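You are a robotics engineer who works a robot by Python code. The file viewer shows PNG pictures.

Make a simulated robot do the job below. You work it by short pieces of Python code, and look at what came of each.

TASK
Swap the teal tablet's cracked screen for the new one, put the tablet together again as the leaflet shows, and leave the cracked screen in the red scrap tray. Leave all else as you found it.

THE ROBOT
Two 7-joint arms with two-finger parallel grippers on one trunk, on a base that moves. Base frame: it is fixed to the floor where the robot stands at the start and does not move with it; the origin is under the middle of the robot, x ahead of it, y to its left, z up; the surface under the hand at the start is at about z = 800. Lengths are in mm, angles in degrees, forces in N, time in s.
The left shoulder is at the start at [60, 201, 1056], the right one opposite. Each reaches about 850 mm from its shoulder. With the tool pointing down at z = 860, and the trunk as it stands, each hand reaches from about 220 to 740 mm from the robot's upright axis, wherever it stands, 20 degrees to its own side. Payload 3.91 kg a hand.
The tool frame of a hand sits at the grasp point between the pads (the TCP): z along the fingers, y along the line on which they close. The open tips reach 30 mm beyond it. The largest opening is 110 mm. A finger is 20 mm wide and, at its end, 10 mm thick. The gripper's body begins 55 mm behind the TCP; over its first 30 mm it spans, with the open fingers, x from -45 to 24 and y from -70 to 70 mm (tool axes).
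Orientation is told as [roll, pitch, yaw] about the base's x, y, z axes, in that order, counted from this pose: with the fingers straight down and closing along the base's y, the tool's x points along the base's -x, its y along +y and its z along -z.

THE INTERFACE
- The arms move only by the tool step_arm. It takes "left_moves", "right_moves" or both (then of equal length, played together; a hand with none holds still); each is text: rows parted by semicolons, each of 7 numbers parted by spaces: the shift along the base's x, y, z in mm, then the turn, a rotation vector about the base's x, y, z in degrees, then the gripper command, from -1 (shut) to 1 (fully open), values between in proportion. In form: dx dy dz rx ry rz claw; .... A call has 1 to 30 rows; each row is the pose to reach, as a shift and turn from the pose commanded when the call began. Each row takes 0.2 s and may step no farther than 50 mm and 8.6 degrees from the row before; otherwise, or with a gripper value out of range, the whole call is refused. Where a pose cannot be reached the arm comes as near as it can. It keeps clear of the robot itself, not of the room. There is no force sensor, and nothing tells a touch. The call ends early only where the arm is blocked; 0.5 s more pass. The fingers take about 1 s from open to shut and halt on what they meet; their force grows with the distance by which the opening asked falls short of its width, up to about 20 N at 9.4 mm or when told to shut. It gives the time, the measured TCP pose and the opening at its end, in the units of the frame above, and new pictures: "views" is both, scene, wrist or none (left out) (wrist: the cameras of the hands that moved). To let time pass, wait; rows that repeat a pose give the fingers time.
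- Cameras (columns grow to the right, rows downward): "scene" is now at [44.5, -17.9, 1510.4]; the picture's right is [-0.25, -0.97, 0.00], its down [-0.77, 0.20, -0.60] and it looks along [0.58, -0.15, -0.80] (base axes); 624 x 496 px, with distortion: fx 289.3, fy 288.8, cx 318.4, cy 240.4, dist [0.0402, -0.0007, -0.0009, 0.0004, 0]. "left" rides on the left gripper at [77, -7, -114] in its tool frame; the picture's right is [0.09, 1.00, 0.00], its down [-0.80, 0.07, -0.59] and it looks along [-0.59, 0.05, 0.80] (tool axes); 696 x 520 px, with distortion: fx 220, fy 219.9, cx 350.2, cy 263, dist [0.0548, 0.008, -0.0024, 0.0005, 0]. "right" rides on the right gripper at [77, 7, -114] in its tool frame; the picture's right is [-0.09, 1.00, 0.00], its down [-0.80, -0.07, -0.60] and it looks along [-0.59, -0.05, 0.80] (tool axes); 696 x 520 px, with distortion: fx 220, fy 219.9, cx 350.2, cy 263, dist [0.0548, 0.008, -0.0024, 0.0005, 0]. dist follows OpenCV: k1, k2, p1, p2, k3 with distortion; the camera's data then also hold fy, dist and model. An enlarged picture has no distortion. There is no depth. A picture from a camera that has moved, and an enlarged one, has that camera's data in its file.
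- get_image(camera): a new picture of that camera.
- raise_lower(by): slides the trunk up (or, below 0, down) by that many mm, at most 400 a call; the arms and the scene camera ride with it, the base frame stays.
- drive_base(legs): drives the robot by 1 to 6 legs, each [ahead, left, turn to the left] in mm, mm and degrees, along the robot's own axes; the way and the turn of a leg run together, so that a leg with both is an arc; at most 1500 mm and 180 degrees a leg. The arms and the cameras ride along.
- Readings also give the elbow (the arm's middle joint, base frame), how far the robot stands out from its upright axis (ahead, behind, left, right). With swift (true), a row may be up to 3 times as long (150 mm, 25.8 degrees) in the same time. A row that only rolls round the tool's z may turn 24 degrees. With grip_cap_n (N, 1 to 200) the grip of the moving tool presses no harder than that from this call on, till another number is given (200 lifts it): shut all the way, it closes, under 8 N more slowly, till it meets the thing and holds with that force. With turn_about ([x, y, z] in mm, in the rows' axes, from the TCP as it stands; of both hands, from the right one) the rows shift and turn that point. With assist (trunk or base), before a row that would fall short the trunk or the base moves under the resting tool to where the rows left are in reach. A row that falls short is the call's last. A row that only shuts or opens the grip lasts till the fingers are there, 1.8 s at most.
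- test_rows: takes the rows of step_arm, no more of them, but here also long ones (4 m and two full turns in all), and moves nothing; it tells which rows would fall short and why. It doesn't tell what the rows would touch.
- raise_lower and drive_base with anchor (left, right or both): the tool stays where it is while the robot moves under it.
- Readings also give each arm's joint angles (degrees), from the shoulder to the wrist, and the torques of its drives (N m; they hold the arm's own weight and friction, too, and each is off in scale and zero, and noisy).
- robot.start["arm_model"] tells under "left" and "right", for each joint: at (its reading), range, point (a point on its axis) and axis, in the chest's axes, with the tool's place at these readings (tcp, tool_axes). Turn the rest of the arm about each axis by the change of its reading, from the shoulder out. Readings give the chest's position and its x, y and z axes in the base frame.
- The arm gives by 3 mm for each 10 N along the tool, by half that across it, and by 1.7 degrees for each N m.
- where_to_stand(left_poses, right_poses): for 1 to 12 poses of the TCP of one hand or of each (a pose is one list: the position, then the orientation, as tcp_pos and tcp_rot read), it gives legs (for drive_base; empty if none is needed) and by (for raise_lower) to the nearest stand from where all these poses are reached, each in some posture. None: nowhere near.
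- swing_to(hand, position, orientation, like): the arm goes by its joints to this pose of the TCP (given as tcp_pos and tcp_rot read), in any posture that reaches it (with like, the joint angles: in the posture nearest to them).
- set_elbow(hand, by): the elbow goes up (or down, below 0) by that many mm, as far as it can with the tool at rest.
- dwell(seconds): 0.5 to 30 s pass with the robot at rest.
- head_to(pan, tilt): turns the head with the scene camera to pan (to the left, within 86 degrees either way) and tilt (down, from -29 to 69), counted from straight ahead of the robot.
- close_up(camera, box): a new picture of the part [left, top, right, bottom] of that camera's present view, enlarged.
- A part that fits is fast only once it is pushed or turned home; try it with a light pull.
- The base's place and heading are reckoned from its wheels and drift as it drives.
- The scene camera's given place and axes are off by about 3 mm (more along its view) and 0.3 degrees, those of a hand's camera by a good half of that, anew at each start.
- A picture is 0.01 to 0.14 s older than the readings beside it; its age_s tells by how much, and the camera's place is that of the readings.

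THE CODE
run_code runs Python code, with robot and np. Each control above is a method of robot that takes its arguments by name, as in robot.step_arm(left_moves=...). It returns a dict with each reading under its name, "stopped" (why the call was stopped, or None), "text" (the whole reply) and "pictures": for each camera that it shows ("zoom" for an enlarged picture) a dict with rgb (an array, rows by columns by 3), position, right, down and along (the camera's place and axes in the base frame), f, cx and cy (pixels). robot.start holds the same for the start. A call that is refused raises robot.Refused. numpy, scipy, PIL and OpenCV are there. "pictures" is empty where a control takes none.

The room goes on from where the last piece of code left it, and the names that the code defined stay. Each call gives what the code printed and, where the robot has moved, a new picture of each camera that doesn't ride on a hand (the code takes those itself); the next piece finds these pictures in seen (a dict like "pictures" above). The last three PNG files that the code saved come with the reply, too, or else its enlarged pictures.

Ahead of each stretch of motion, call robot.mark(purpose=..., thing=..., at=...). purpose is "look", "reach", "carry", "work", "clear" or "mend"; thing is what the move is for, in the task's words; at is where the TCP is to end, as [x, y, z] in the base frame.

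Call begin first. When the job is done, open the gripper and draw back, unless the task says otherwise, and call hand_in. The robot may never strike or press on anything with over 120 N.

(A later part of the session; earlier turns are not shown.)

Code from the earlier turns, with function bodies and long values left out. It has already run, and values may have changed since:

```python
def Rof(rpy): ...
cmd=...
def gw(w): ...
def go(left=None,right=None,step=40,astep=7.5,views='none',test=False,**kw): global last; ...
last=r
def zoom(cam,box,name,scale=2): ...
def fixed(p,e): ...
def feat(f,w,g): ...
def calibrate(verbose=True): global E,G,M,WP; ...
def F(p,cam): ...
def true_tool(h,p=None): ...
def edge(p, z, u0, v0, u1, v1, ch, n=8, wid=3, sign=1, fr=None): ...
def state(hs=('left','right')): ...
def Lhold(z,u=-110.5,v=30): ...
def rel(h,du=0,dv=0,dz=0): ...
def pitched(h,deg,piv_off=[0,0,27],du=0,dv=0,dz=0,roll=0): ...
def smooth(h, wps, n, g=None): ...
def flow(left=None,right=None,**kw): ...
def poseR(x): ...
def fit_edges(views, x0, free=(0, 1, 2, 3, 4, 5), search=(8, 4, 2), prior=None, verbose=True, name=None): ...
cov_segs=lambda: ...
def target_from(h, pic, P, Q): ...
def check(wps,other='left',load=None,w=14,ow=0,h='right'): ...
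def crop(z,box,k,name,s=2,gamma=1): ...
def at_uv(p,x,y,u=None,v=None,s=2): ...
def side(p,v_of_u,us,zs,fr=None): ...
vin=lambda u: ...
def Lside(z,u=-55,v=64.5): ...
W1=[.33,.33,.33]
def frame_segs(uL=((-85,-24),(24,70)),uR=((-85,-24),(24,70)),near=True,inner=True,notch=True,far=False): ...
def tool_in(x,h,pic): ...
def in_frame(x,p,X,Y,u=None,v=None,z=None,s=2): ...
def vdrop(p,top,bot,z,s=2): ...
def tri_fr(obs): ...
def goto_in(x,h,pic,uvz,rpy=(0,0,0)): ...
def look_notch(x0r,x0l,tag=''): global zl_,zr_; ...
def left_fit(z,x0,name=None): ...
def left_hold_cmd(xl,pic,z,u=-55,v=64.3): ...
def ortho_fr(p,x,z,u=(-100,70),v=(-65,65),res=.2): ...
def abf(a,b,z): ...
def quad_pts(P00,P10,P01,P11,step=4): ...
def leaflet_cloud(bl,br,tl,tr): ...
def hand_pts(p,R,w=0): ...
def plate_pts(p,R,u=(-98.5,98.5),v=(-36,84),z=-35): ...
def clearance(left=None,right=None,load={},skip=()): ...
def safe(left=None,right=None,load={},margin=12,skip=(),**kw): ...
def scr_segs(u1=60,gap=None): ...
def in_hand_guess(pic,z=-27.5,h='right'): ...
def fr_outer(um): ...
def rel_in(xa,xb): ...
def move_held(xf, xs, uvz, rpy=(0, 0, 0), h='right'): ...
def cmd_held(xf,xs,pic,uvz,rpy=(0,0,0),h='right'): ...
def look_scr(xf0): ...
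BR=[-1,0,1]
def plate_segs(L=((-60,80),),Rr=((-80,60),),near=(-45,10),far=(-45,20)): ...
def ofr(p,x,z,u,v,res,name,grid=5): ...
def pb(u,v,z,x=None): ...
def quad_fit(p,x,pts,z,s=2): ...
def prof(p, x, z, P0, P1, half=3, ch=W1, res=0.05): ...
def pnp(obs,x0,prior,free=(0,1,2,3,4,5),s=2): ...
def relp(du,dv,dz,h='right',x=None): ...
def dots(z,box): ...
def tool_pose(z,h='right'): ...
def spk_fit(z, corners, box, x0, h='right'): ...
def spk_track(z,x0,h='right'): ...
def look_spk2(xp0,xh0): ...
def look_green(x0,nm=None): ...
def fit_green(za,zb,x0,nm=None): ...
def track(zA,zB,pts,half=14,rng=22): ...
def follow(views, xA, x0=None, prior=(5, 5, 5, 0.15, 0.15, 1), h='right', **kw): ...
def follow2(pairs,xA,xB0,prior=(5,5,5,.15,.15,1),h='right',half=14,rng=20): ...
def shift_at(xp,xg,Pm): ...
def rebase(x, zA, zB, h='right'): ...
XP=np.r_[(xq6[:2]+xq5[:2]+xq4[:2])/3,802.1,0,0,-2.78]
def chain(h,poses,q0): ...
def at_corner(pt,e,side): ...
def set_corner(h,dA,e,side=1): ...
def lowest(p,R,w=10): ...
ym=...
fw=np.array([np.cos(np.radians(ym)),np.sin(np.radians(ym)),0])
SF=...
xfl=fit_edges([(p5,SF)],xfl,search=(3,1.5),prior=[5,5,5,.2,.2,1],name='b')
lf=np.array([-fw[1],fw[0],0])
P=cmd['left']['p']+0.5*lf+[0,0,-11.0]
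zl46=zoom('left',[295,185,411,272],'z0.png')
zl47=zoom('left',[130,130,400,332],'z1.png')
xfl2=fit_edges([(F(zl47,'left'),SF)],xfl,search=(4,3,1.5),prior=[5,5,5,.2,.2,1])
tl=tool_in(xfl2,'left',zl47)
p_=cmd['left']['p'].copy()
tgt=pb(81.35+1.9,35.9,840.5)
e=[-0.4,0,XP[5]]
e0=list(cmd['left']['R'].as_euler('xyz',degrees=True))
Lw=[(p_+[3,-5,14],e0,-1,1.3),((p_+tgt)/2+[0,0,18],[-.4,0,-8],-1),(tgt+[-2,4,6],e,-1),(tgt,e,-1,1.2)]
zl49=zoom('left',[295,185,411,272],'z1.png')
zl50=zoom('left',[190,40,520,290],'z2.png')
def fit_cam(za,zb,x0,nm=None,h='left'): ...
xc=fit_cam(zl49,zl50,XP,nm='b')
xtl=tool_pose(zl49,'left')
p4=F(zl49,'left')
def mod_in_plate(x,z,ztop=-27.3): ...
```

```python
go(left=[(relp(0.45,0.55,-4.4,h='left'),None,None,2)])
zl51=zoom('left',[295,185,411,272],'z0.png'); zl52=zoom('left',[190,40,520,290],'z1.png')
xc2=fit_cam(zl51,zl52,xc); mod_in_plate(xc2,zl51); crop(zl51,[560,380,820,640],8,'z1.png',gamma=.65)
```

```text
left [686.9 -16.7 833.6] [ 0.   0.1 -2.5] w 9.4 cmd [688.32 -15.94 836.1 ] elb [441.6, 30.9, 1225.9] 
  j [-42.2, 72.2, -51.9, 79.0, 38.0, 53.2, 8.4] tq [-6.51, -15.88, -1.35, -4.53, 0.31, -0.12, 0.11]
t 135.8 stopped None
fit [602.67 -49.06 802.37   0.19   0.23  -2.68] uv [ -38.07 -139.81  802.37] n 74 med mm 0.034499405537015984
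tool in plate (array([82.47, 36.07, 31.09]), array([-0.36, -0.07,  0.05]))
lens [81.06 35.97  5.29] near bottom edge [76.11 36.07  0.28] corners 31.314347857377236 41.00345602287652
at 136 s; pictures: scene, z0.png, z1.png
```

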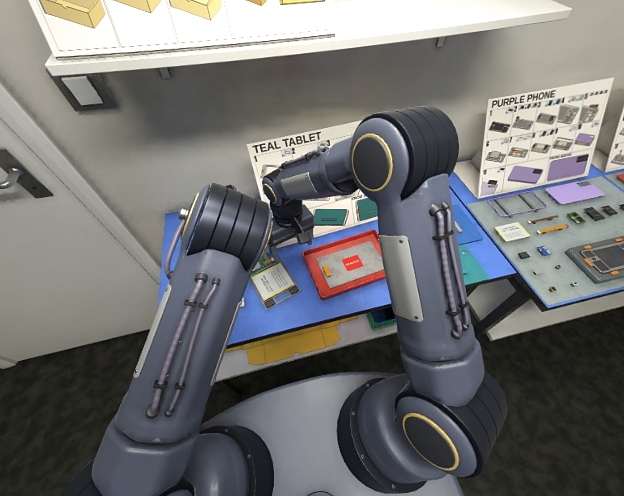

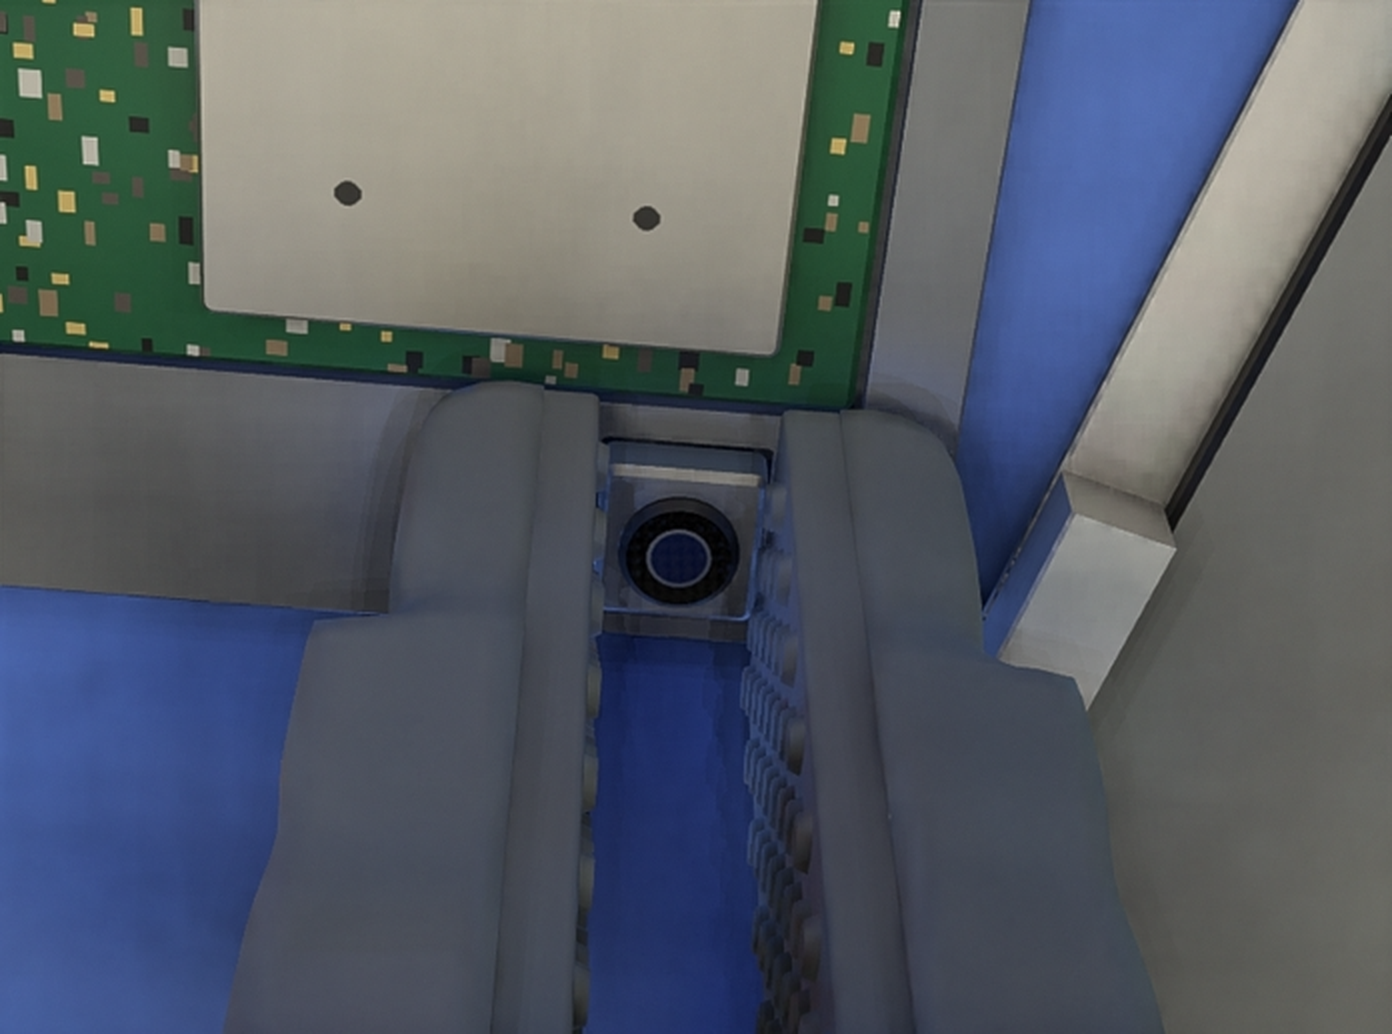

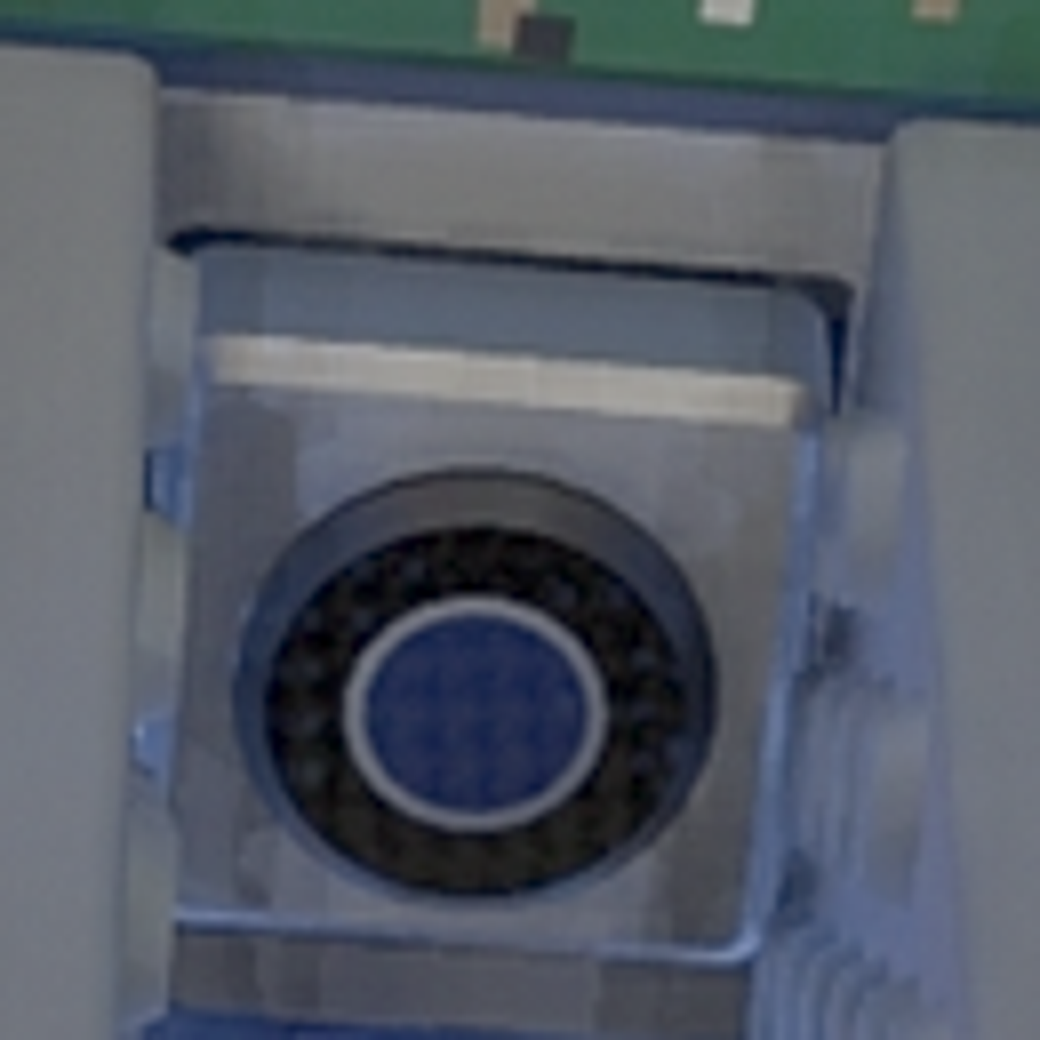

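```python
go(left=[(relp(0.35,0,-0.55,h='left'),None,None,2)])
zl53=zoom('left',[295,185,411,272],'z0.png'); zl54=zoom('left',[190,40,520,290],'z1.png')
xc3=fit_cam(zl53,zl54,xc2); o=mod_in_plate(xc3,zl53); crop(zl53,[560,380,820,640],8,'z1.png',gamma=.65)
if 76.05<o[1][0]<76.75 and abs(o[1][1]-36.0)<0.33:
    go(left=[(None,None,gw(13.6),1)]); zl55=zoom('left',[295,185,411,272],'z0.png'); crop(zl55,[560,380,820,640],8,'z2.png',gamma=.65)
```

```text
left [686.9 -16.6 833.7] [ 0.   0.  -2.5] w 9.4 cmd [688.67 -15.96 835.55] elb [441.6, 30.9, 1225.9] 
  j [-42.2, 72.2, -51.9, 79.0, 38.0, 53.2, 8.4] tq [-6.23, -16.13, -1.51, -4.74, 0.26, -0.05, 0.17]
t 136.3 stopped None
fit [602.76 -49.05 802.81   0.13   0.21  -2.69] uv [ -37.98 -139.77  802.81] n 73 med mm 0.037931294631425534
tool in plate (array([82.41, 36.12, 30.78]), array([-0.31, -0.06,  0.07]))
lens [81.   36.04  4.97] near bottom edge [76.05 36.14 -0.03] corners 31.381957415459297 41.07109728707101
at 136 s; pictures: scene, z0.png, z1.png
```

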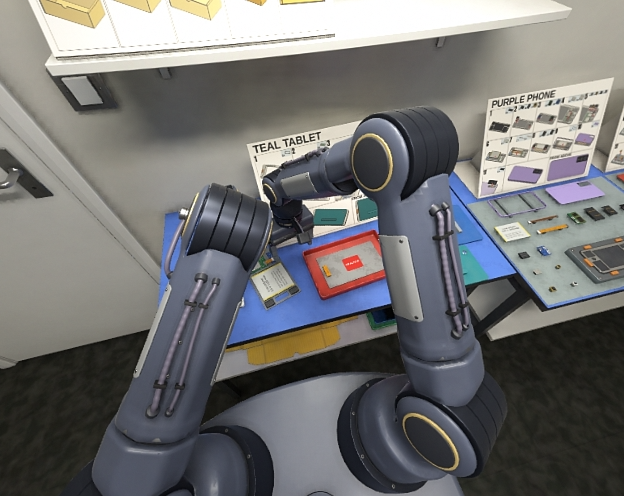

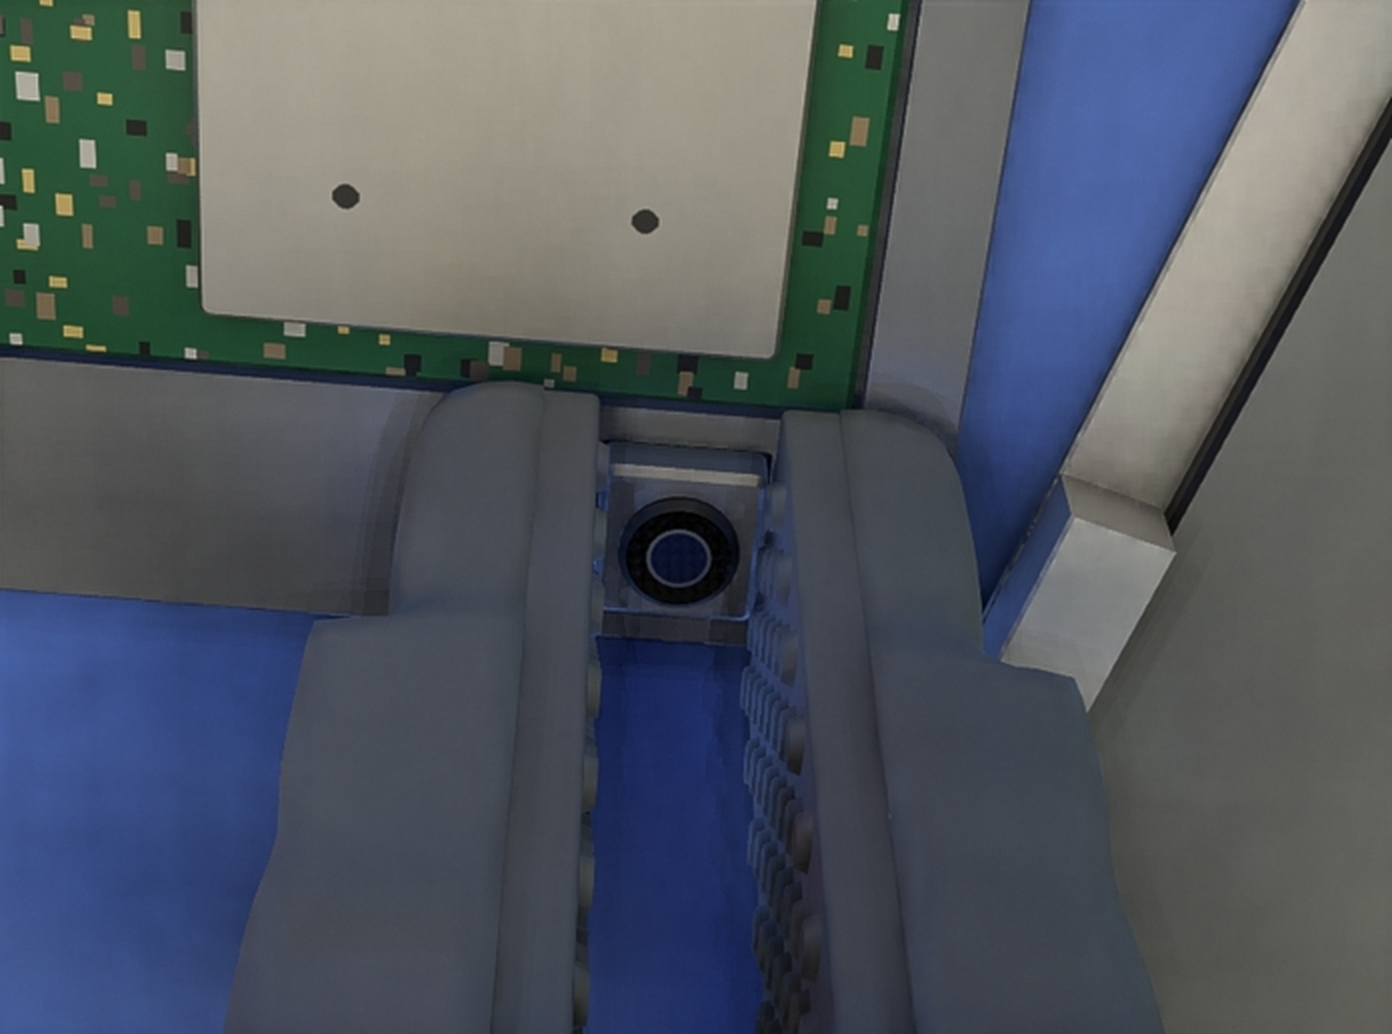

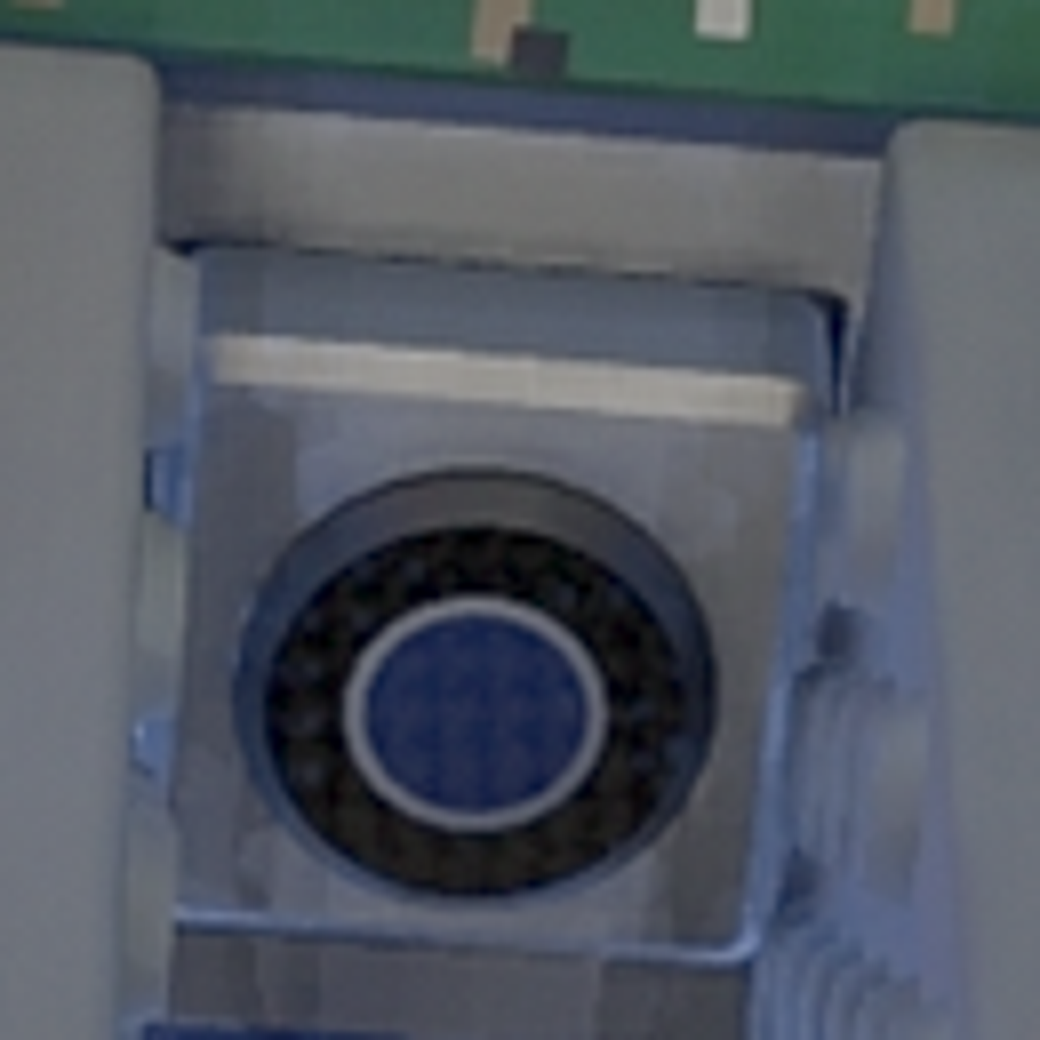

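```python
go(left=[(relp(0.5,-0.1,0,h='left'),None,None,2)])
zl53=zoom('left',[295,185,411,272],'z0.png'); zl54=zoom('left',[190,40,520,290],'z1.png')
xc3=fit_cam(zl53,zl54,xc3); o=mod_in_plate(xc3,zl53); crop(zl53,[560,380,820,640],8,'z1.png',gamma=.65)
if 76.12<o[1][0]<76.8 and abs(o[1][1]-36.0)<0.36:
    go(left=[(None,None,gw(13.6),1)]); zl55=zoom('left',[295,185,411,272],'z0.png'); crop(zl55,[560,380,820,640],8,'z2.png',gamma=.65)
```

```text
left [687.1 -17.6 832.8] [ 0.   0.  -2.5] w 9.4 cmd [689.17 -16.08 835.55] elb [439.9, 34.3, 1226.9] 
  j [-42.0, 72.3, -51.8, 78.7, 38.0, 53.3, 8.3] tq [-6.21, -15.74, -1.17, -4.86, 0.28, -0.01, 0.1]
t 137.0 stopped None
fit [603.17 -49.02 803.72   0.14   0.3   -2.68] uv [ -37.61 -139.62  803.72] n 74 med mm 0.033927273547487875
tool in plate (array([83.4 , 36.31, 30.46]), array([-0.35, -0.12,  0.09]))
lens [82.01 36.22  4.65] near bottom edge [77.07 36.32 -0.36] corners 31.560242543296813 41.24933549599011
at 137 s; pictures: scene, z0.png, z1.png
```

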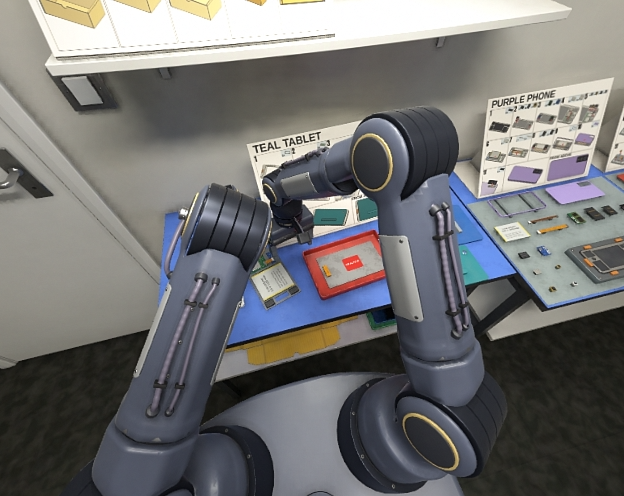

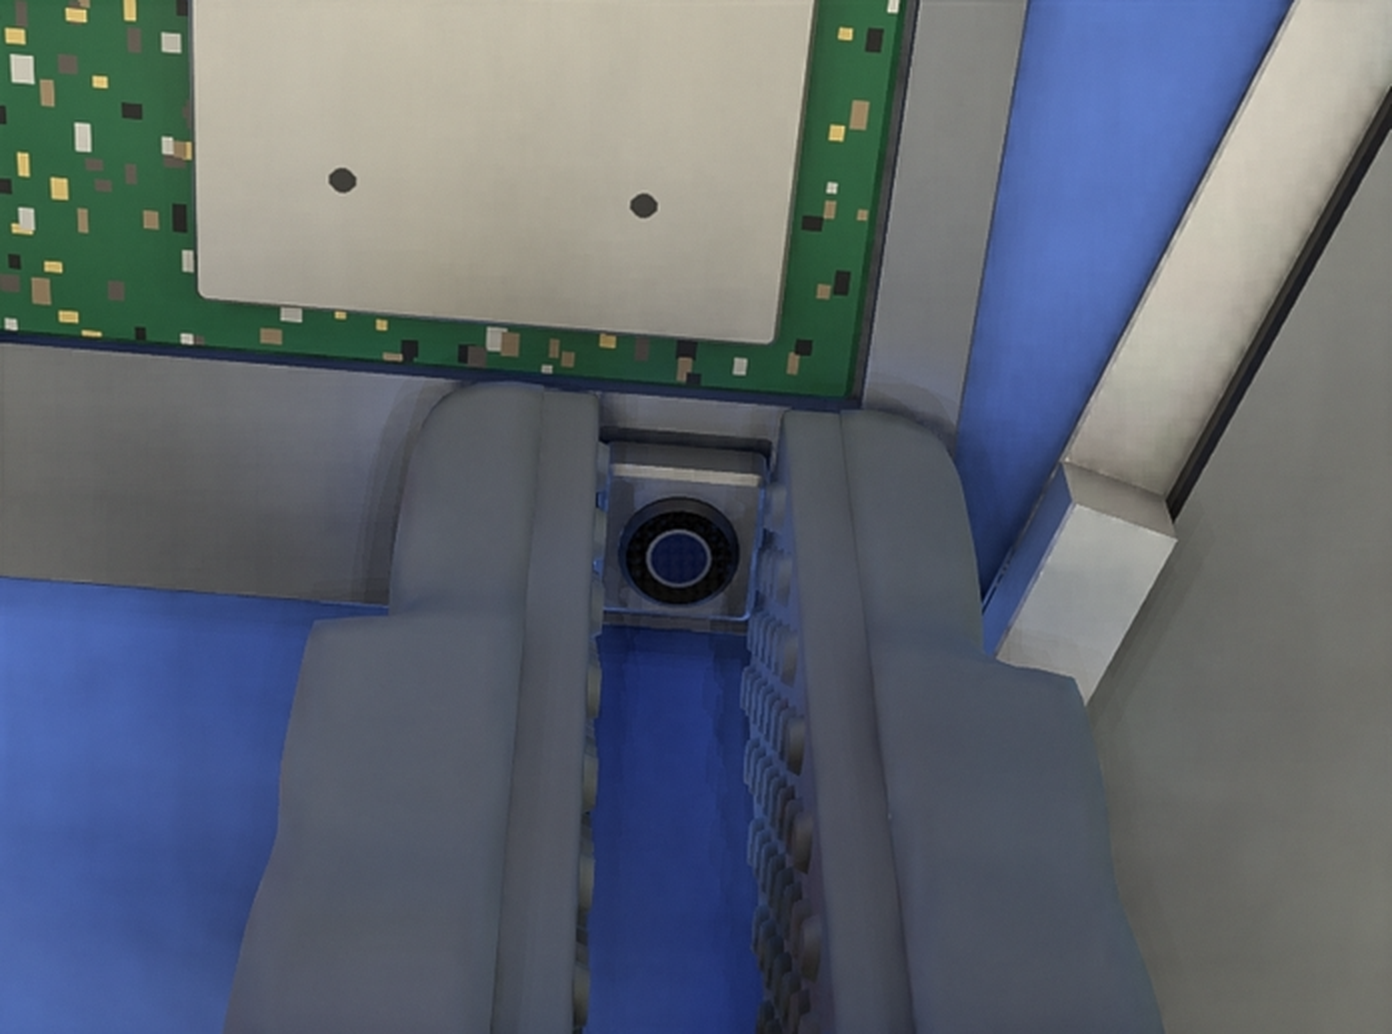

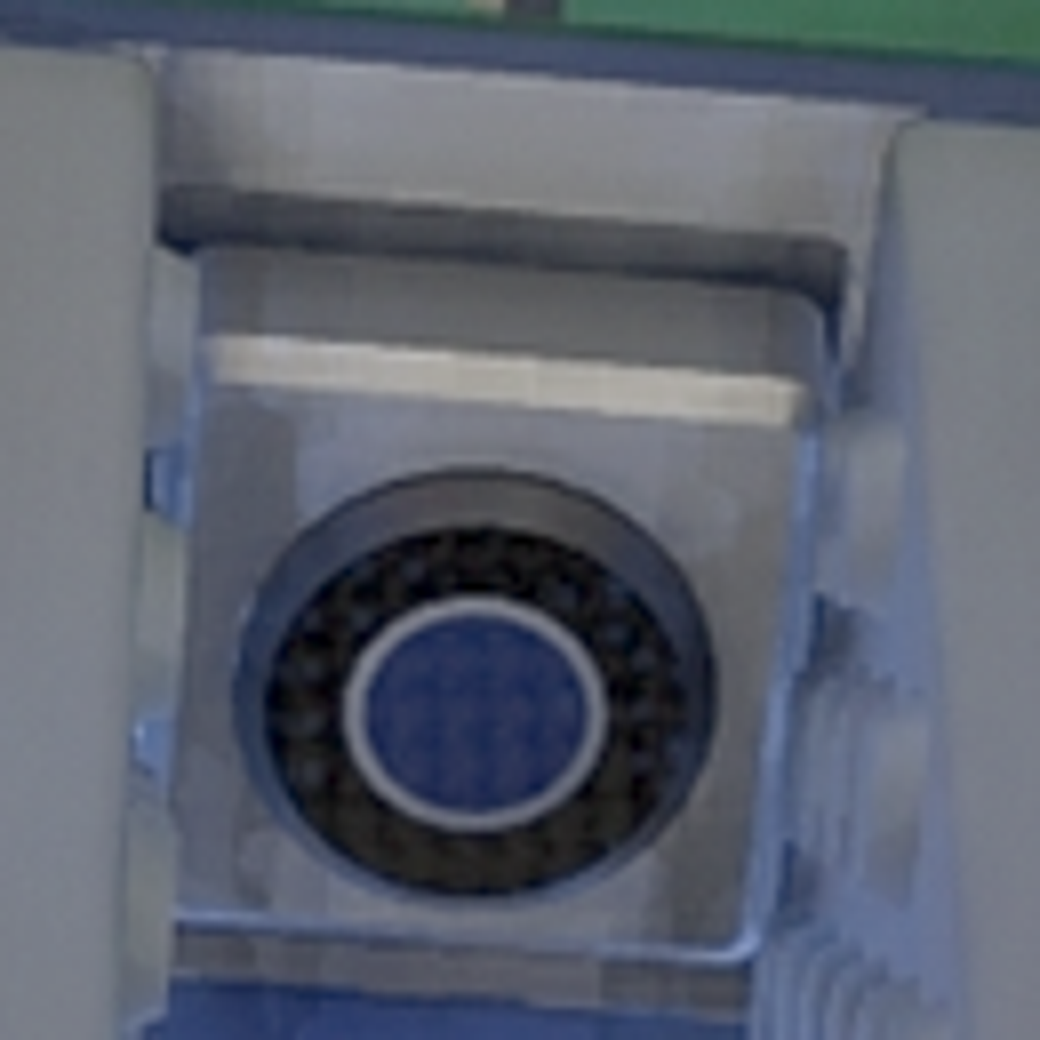

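```python
go(left=[(relp(-0.9,-0.25,0,h='left'),None,None,2)])
zl53=zoom('left',[295,185,411,272],'z0.png'); zl54=zoom('left',[190,40,520,290],'z1.png')
xc3=fit_cam(zl53,zl54,xc3); o=mod_in_plate(xc3,zl53); crop(zl53,[560,380,820,640],8,'z1.png',gamma=.65)
if 76.1<o[1][0]<76.85 and abs(o[1][1]-36.0)<0.38:
    go(left=[(None,None,gw(13.6),1)]); zl55=zoom('left',[295,185,411,272],'z0.png'); crop(zl55,[560,380,820,640],8,'z2.png',gamma=.65)
```

```text
left [687.3 -17.4 833.6] [ 0.   0.  -2.5] w 9.4 cmd [688.26 -16.29 835.55] elb [443.5, 32.5, 1225.8] 
  j [-42.2, 72.2, -51.8, 79.0, 38.0, 53.1, 8.4] tq [-6.86, -16.04, -1.52, -4.45, 0.27, -0.11, 0.16]
t 137.5 stopped None
fit [602.72 -49.7  802.43   0.16   0.2   -2.65] uv [ -37.82 -140.4   802.43] n 73 med mm 0.036975268497065096
tool in plate (array([82.77, 36.43, 30.09]), array([-0.3 , -0.09,  0.05]))
lens [81.37 36.36  4.28] near bottom edge [76.42 36.47 -0.73] corners 31.70758485670524 41.39674275489381
at 138 s; pictures: scene, z0.png, z1.png
```

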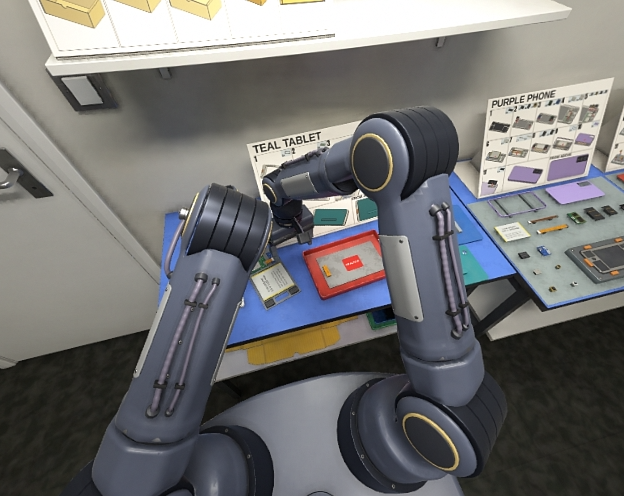

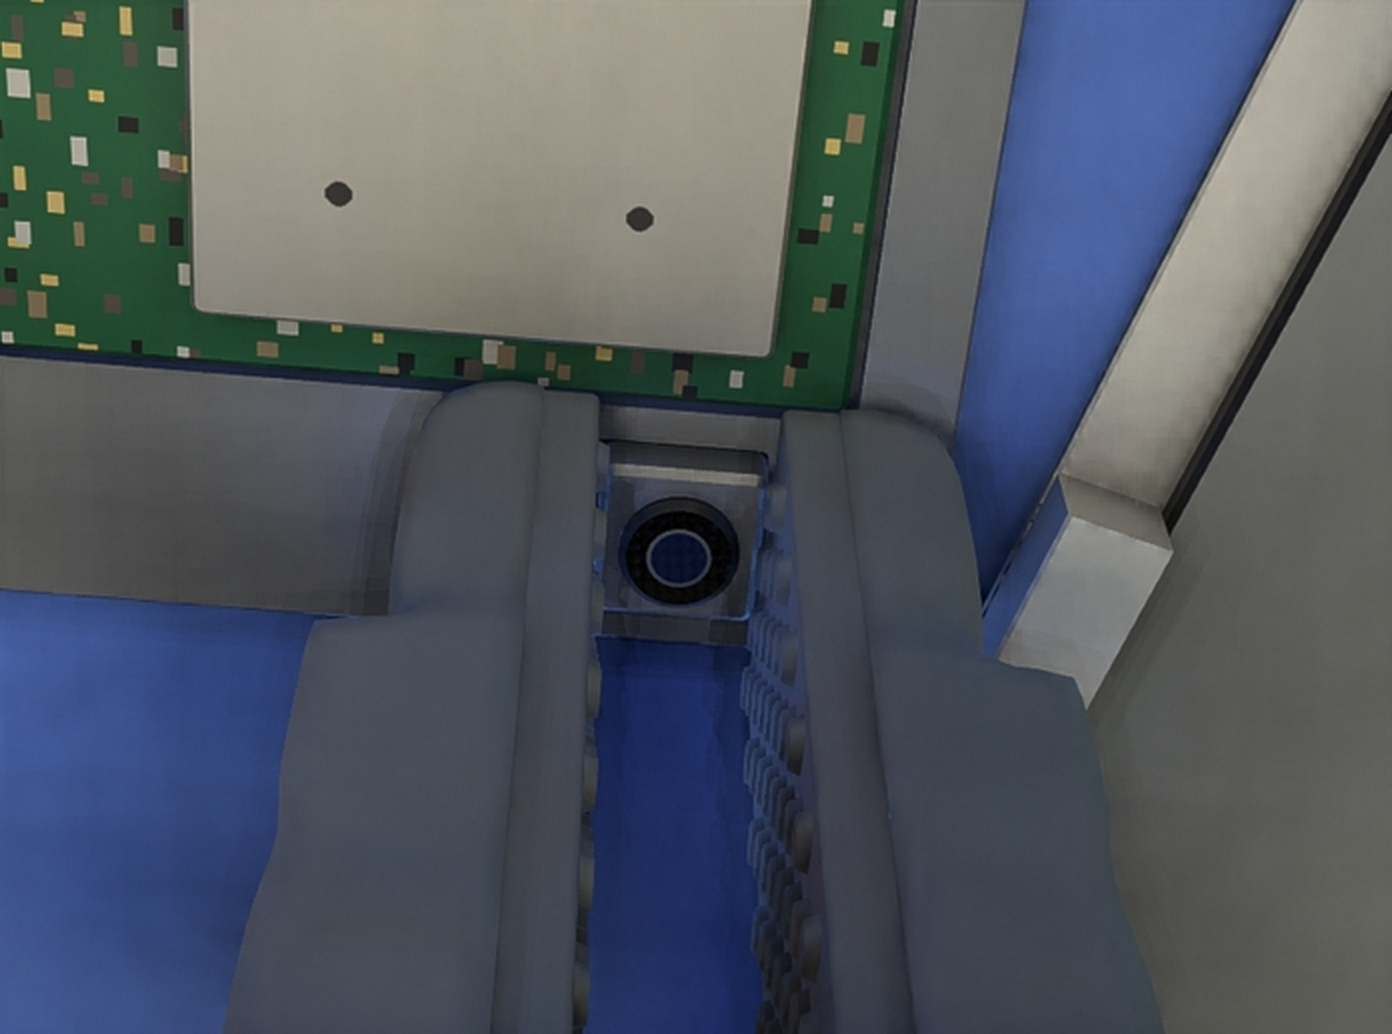

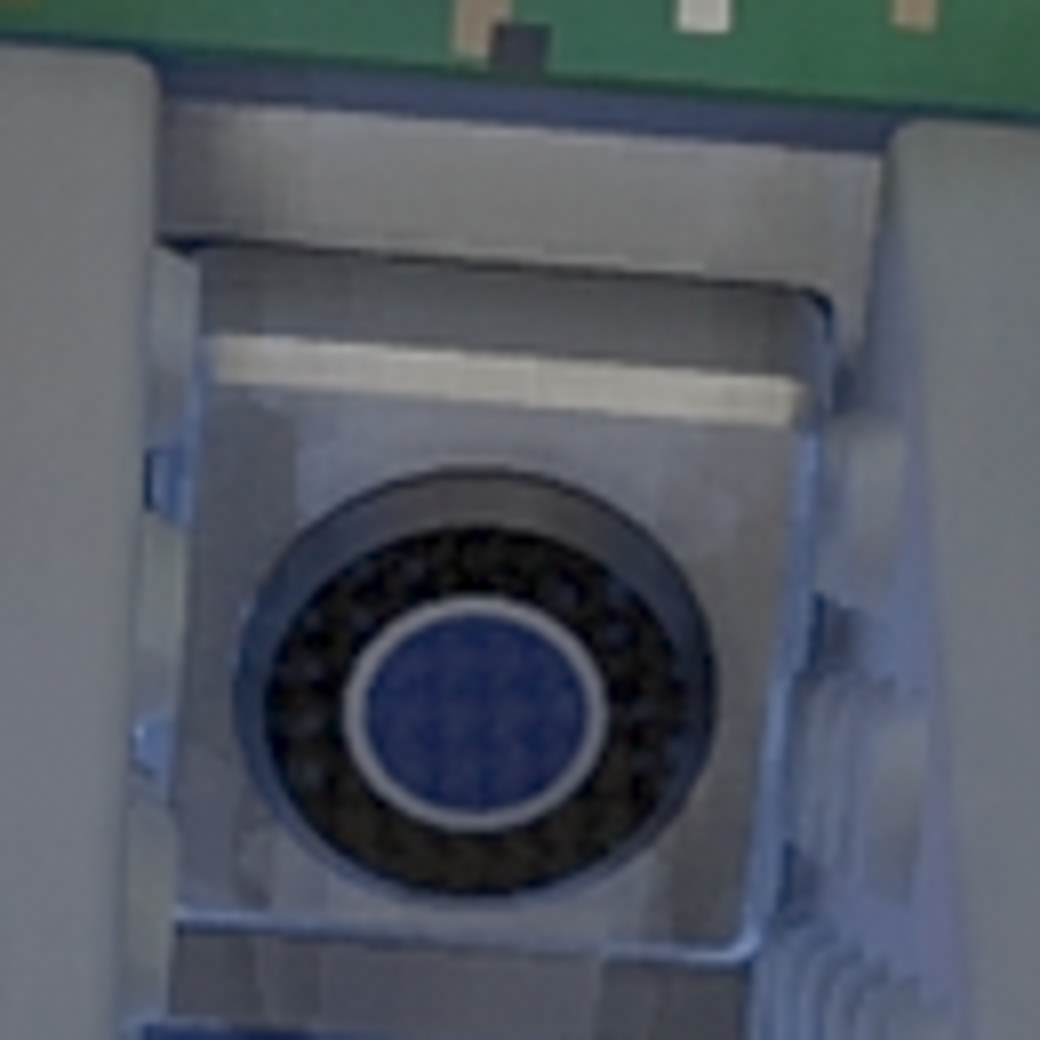

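```python
robot.mark(purpose='clear',thing='camera module',at=[float(v) for v in cmd['left']['p']+[0,0,12]])
go(left=[(relp(0,-0.3,0.2,h='left'),None,gw(13.6),1),(None,None,None,1),(relp(0,-0.5,12,h='left'),None,None,2)])
zl55=zoom('left',[295,171,411,258],'z0.png'); zl56=zoom('left',[190,40,520,290],'z1.png')
pr=robot.get_image(camera='right')['pictures']['right']
```

```text
left [687.6 -18.6 846.1] [ 0.   0.1 -2.5] w 13.6 cmd [688.23 -16.79 847.55] elb [437.3, 34.7, 1233.7] 
  j [-42.8, 71.0, -52.4, 78.9, 37.2, 54.5, 8.9] tq [-6.61, -15.61, -1.55, -4.82, 0.2, 0.06, 0.15]
t 139.0 stopped None
at 139 s; pictures: scene, z0.png, z1.png
```

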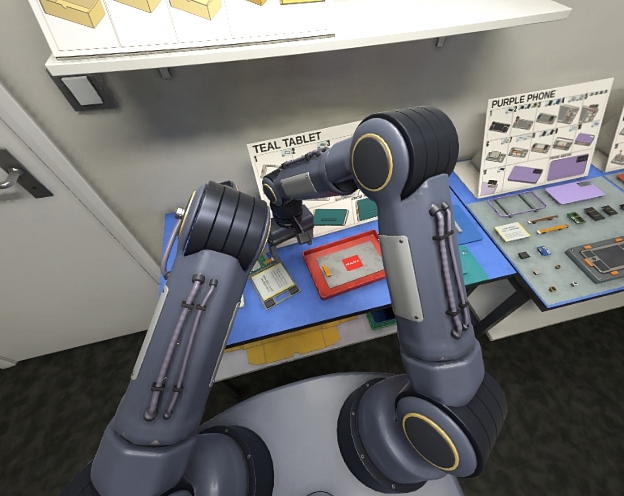

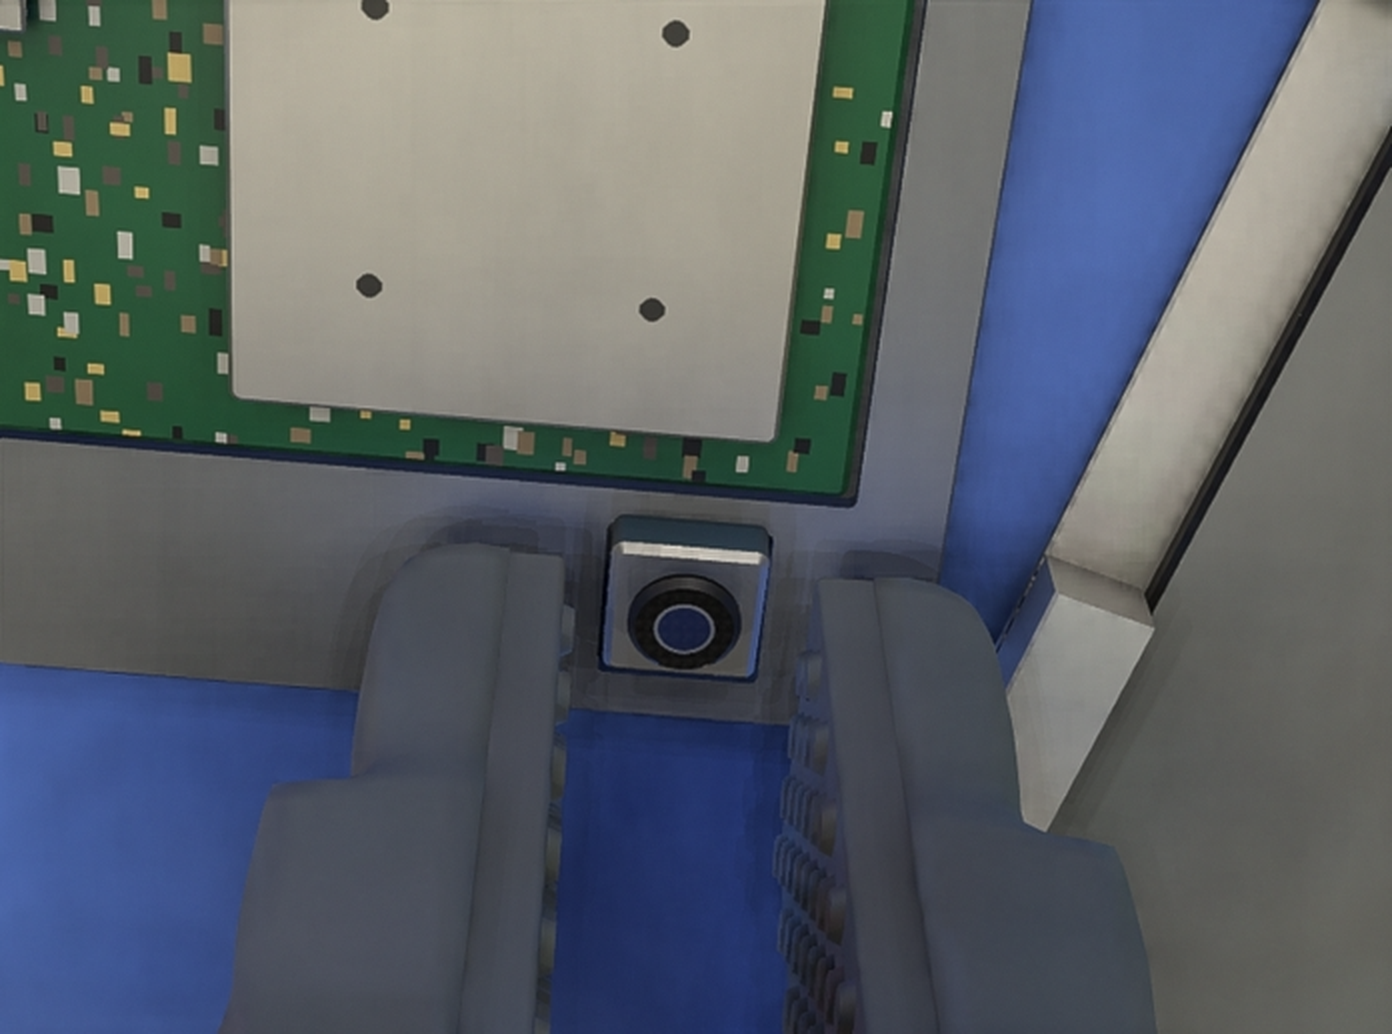

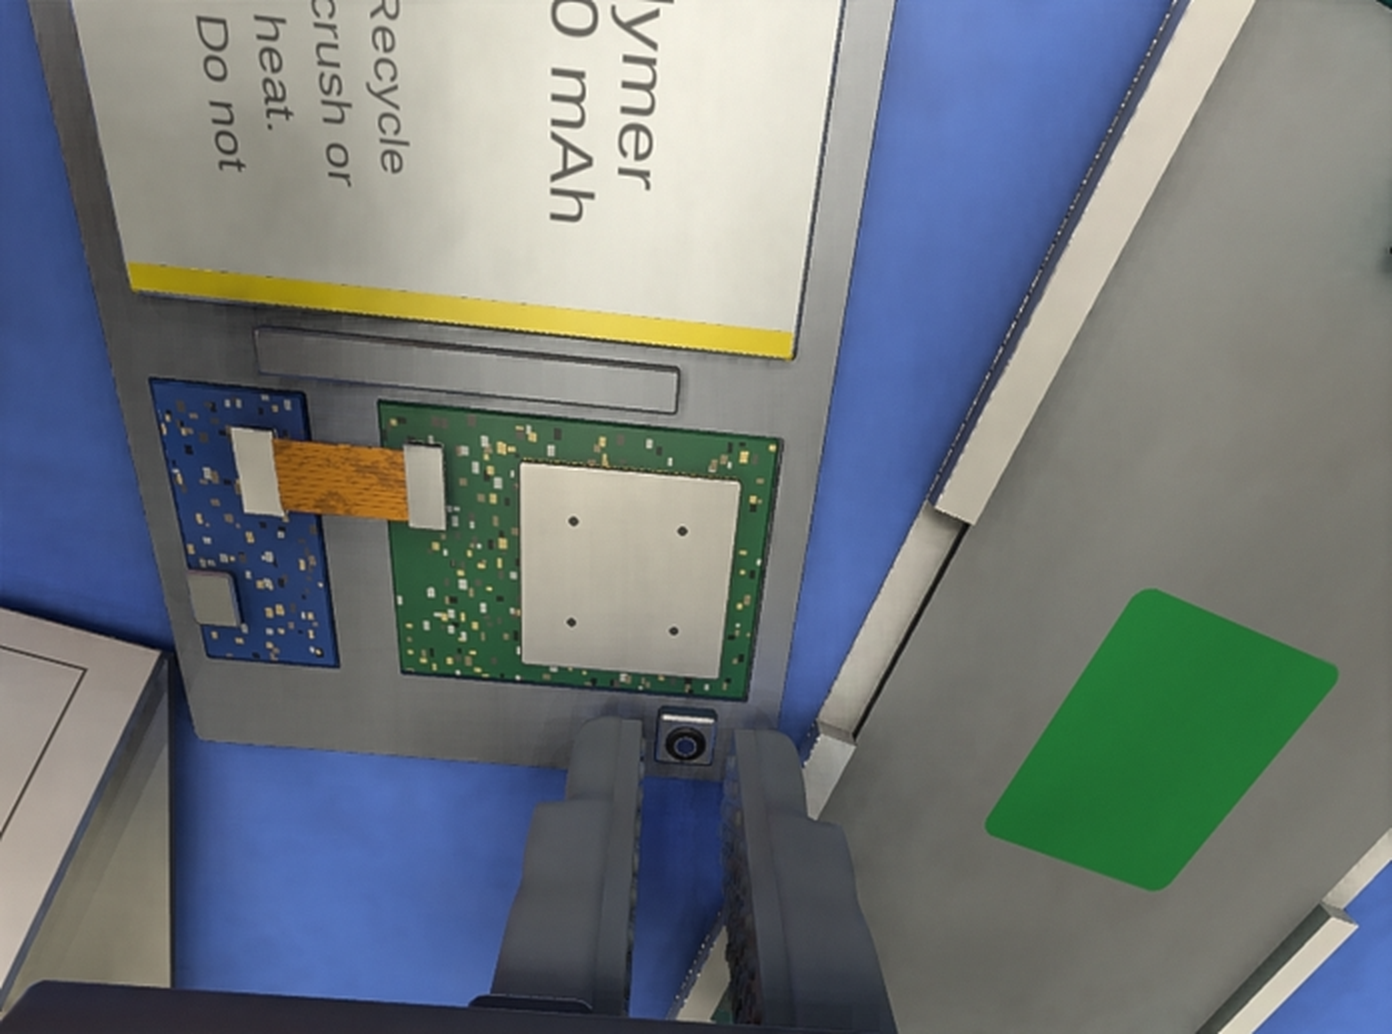

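```python
def fit_cam2(za,zb,x0,nm=None,h='left',u1=72):
    pa=F(za,h);pb_=F(zb,h)
    SA=[((89.7,12,0),(89.7,-2,0),BR,1),((40,52.4,0),(u1,52.4,0),BR,1),((73.75,-4,0),(73.75,14,0),[1,0,0],-1),((40,46.4,0),(u1,46.4,0),W1,1)]
    SB=[((-15,52.4,0),(u1,52.4,0),BR,1),((60,-52.4,0),(-5,-52.4,0),BR,1),((89.7,12,0),(89.7,-48,0),BR,1),((73.8,-45,0),(73.8,-27,0),[1,0,0],-1)]
    x=fit_edges([(pa,SA),(pb_,SB)],x0,search=(4,2,.8),prior=[5,5,5,.3,.3,2],name=nm); print('tool in plate',tool_in(x,h,za)); return x
xc4=fit_cam2(zl55,zl56,xc3); p4=F(zl55,'left')
print('near bottom',in_frame(xc4,p4,692,521,z=0),'near top',in_frame(xc4,p4,690,546,z=3.2),'far top',in_frame(xc4,p4,680,673,z=2.3),'lens',in_frame(xc4,p4,684,628,z=4.4))
P,Q=goto_in(xc4,'left',zl55,(63.3,35.9,32.8),(0,0,0)); print(P)
robot.mark(purpose='mend',thing='camera module',at=[float(v) for v in P+[4,0,0]])
go(left=[(P+[3,0,11],None,gw(8),1),(P+[0,0,5],None,gw(5.5),1),(P,None,gw(5.5),2)])
zl57=zoom('left',[295,195,411,282],'z0.png'); zl58=zoom('left',[190,40,520,290],'z1.png')
xc5=fit_cam2(zl57,zl58,xc4,u1=50)
```

```text
fit [603.02 -49.11 803.44   0.13   0.17  -2.58] uv [ -37.72 -139.75  803.44] n 77 med mm 0.031353049089642655
tool in plate (array([82.7 , 35.84, 42.38]), array([-0.34, -0.02,  0.07]))
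near bottom [75.59 36.07  0.  ] near top [75.86 35.96  3.2 ] far top [85.28 36.18  2.3 ] lens [80.98 36.05  4.4 ]
[668.83 -15.83 838.03]
left [667.9 -17.5 836.7] [ 0.1  0.4 -2.6] w 9.0 cmd [668.83 -15.83 838.03] elb [426.2, 30.9, 1237.1] 
  j [-45.1, 71.4, -52.5, 83.0, 39.3, 52.1, 7.8] tq [-6.22, -15.36, -1.46, -4.55, 0.28, -0.06, 0.13]
t 140.9 stopped None
fit [601.55 -49.93 803.24   0.08   0.19  -2.64] uv [ -38.86 -140.98  803.24] n 59 med mm 0.029874831449088462
tool in plate (array([63.06, 35.36, 33.28]), array([-0.1 ,  0.13,  0.05]))
at 141 s; pictures: scene, z0.png, z1.png
```

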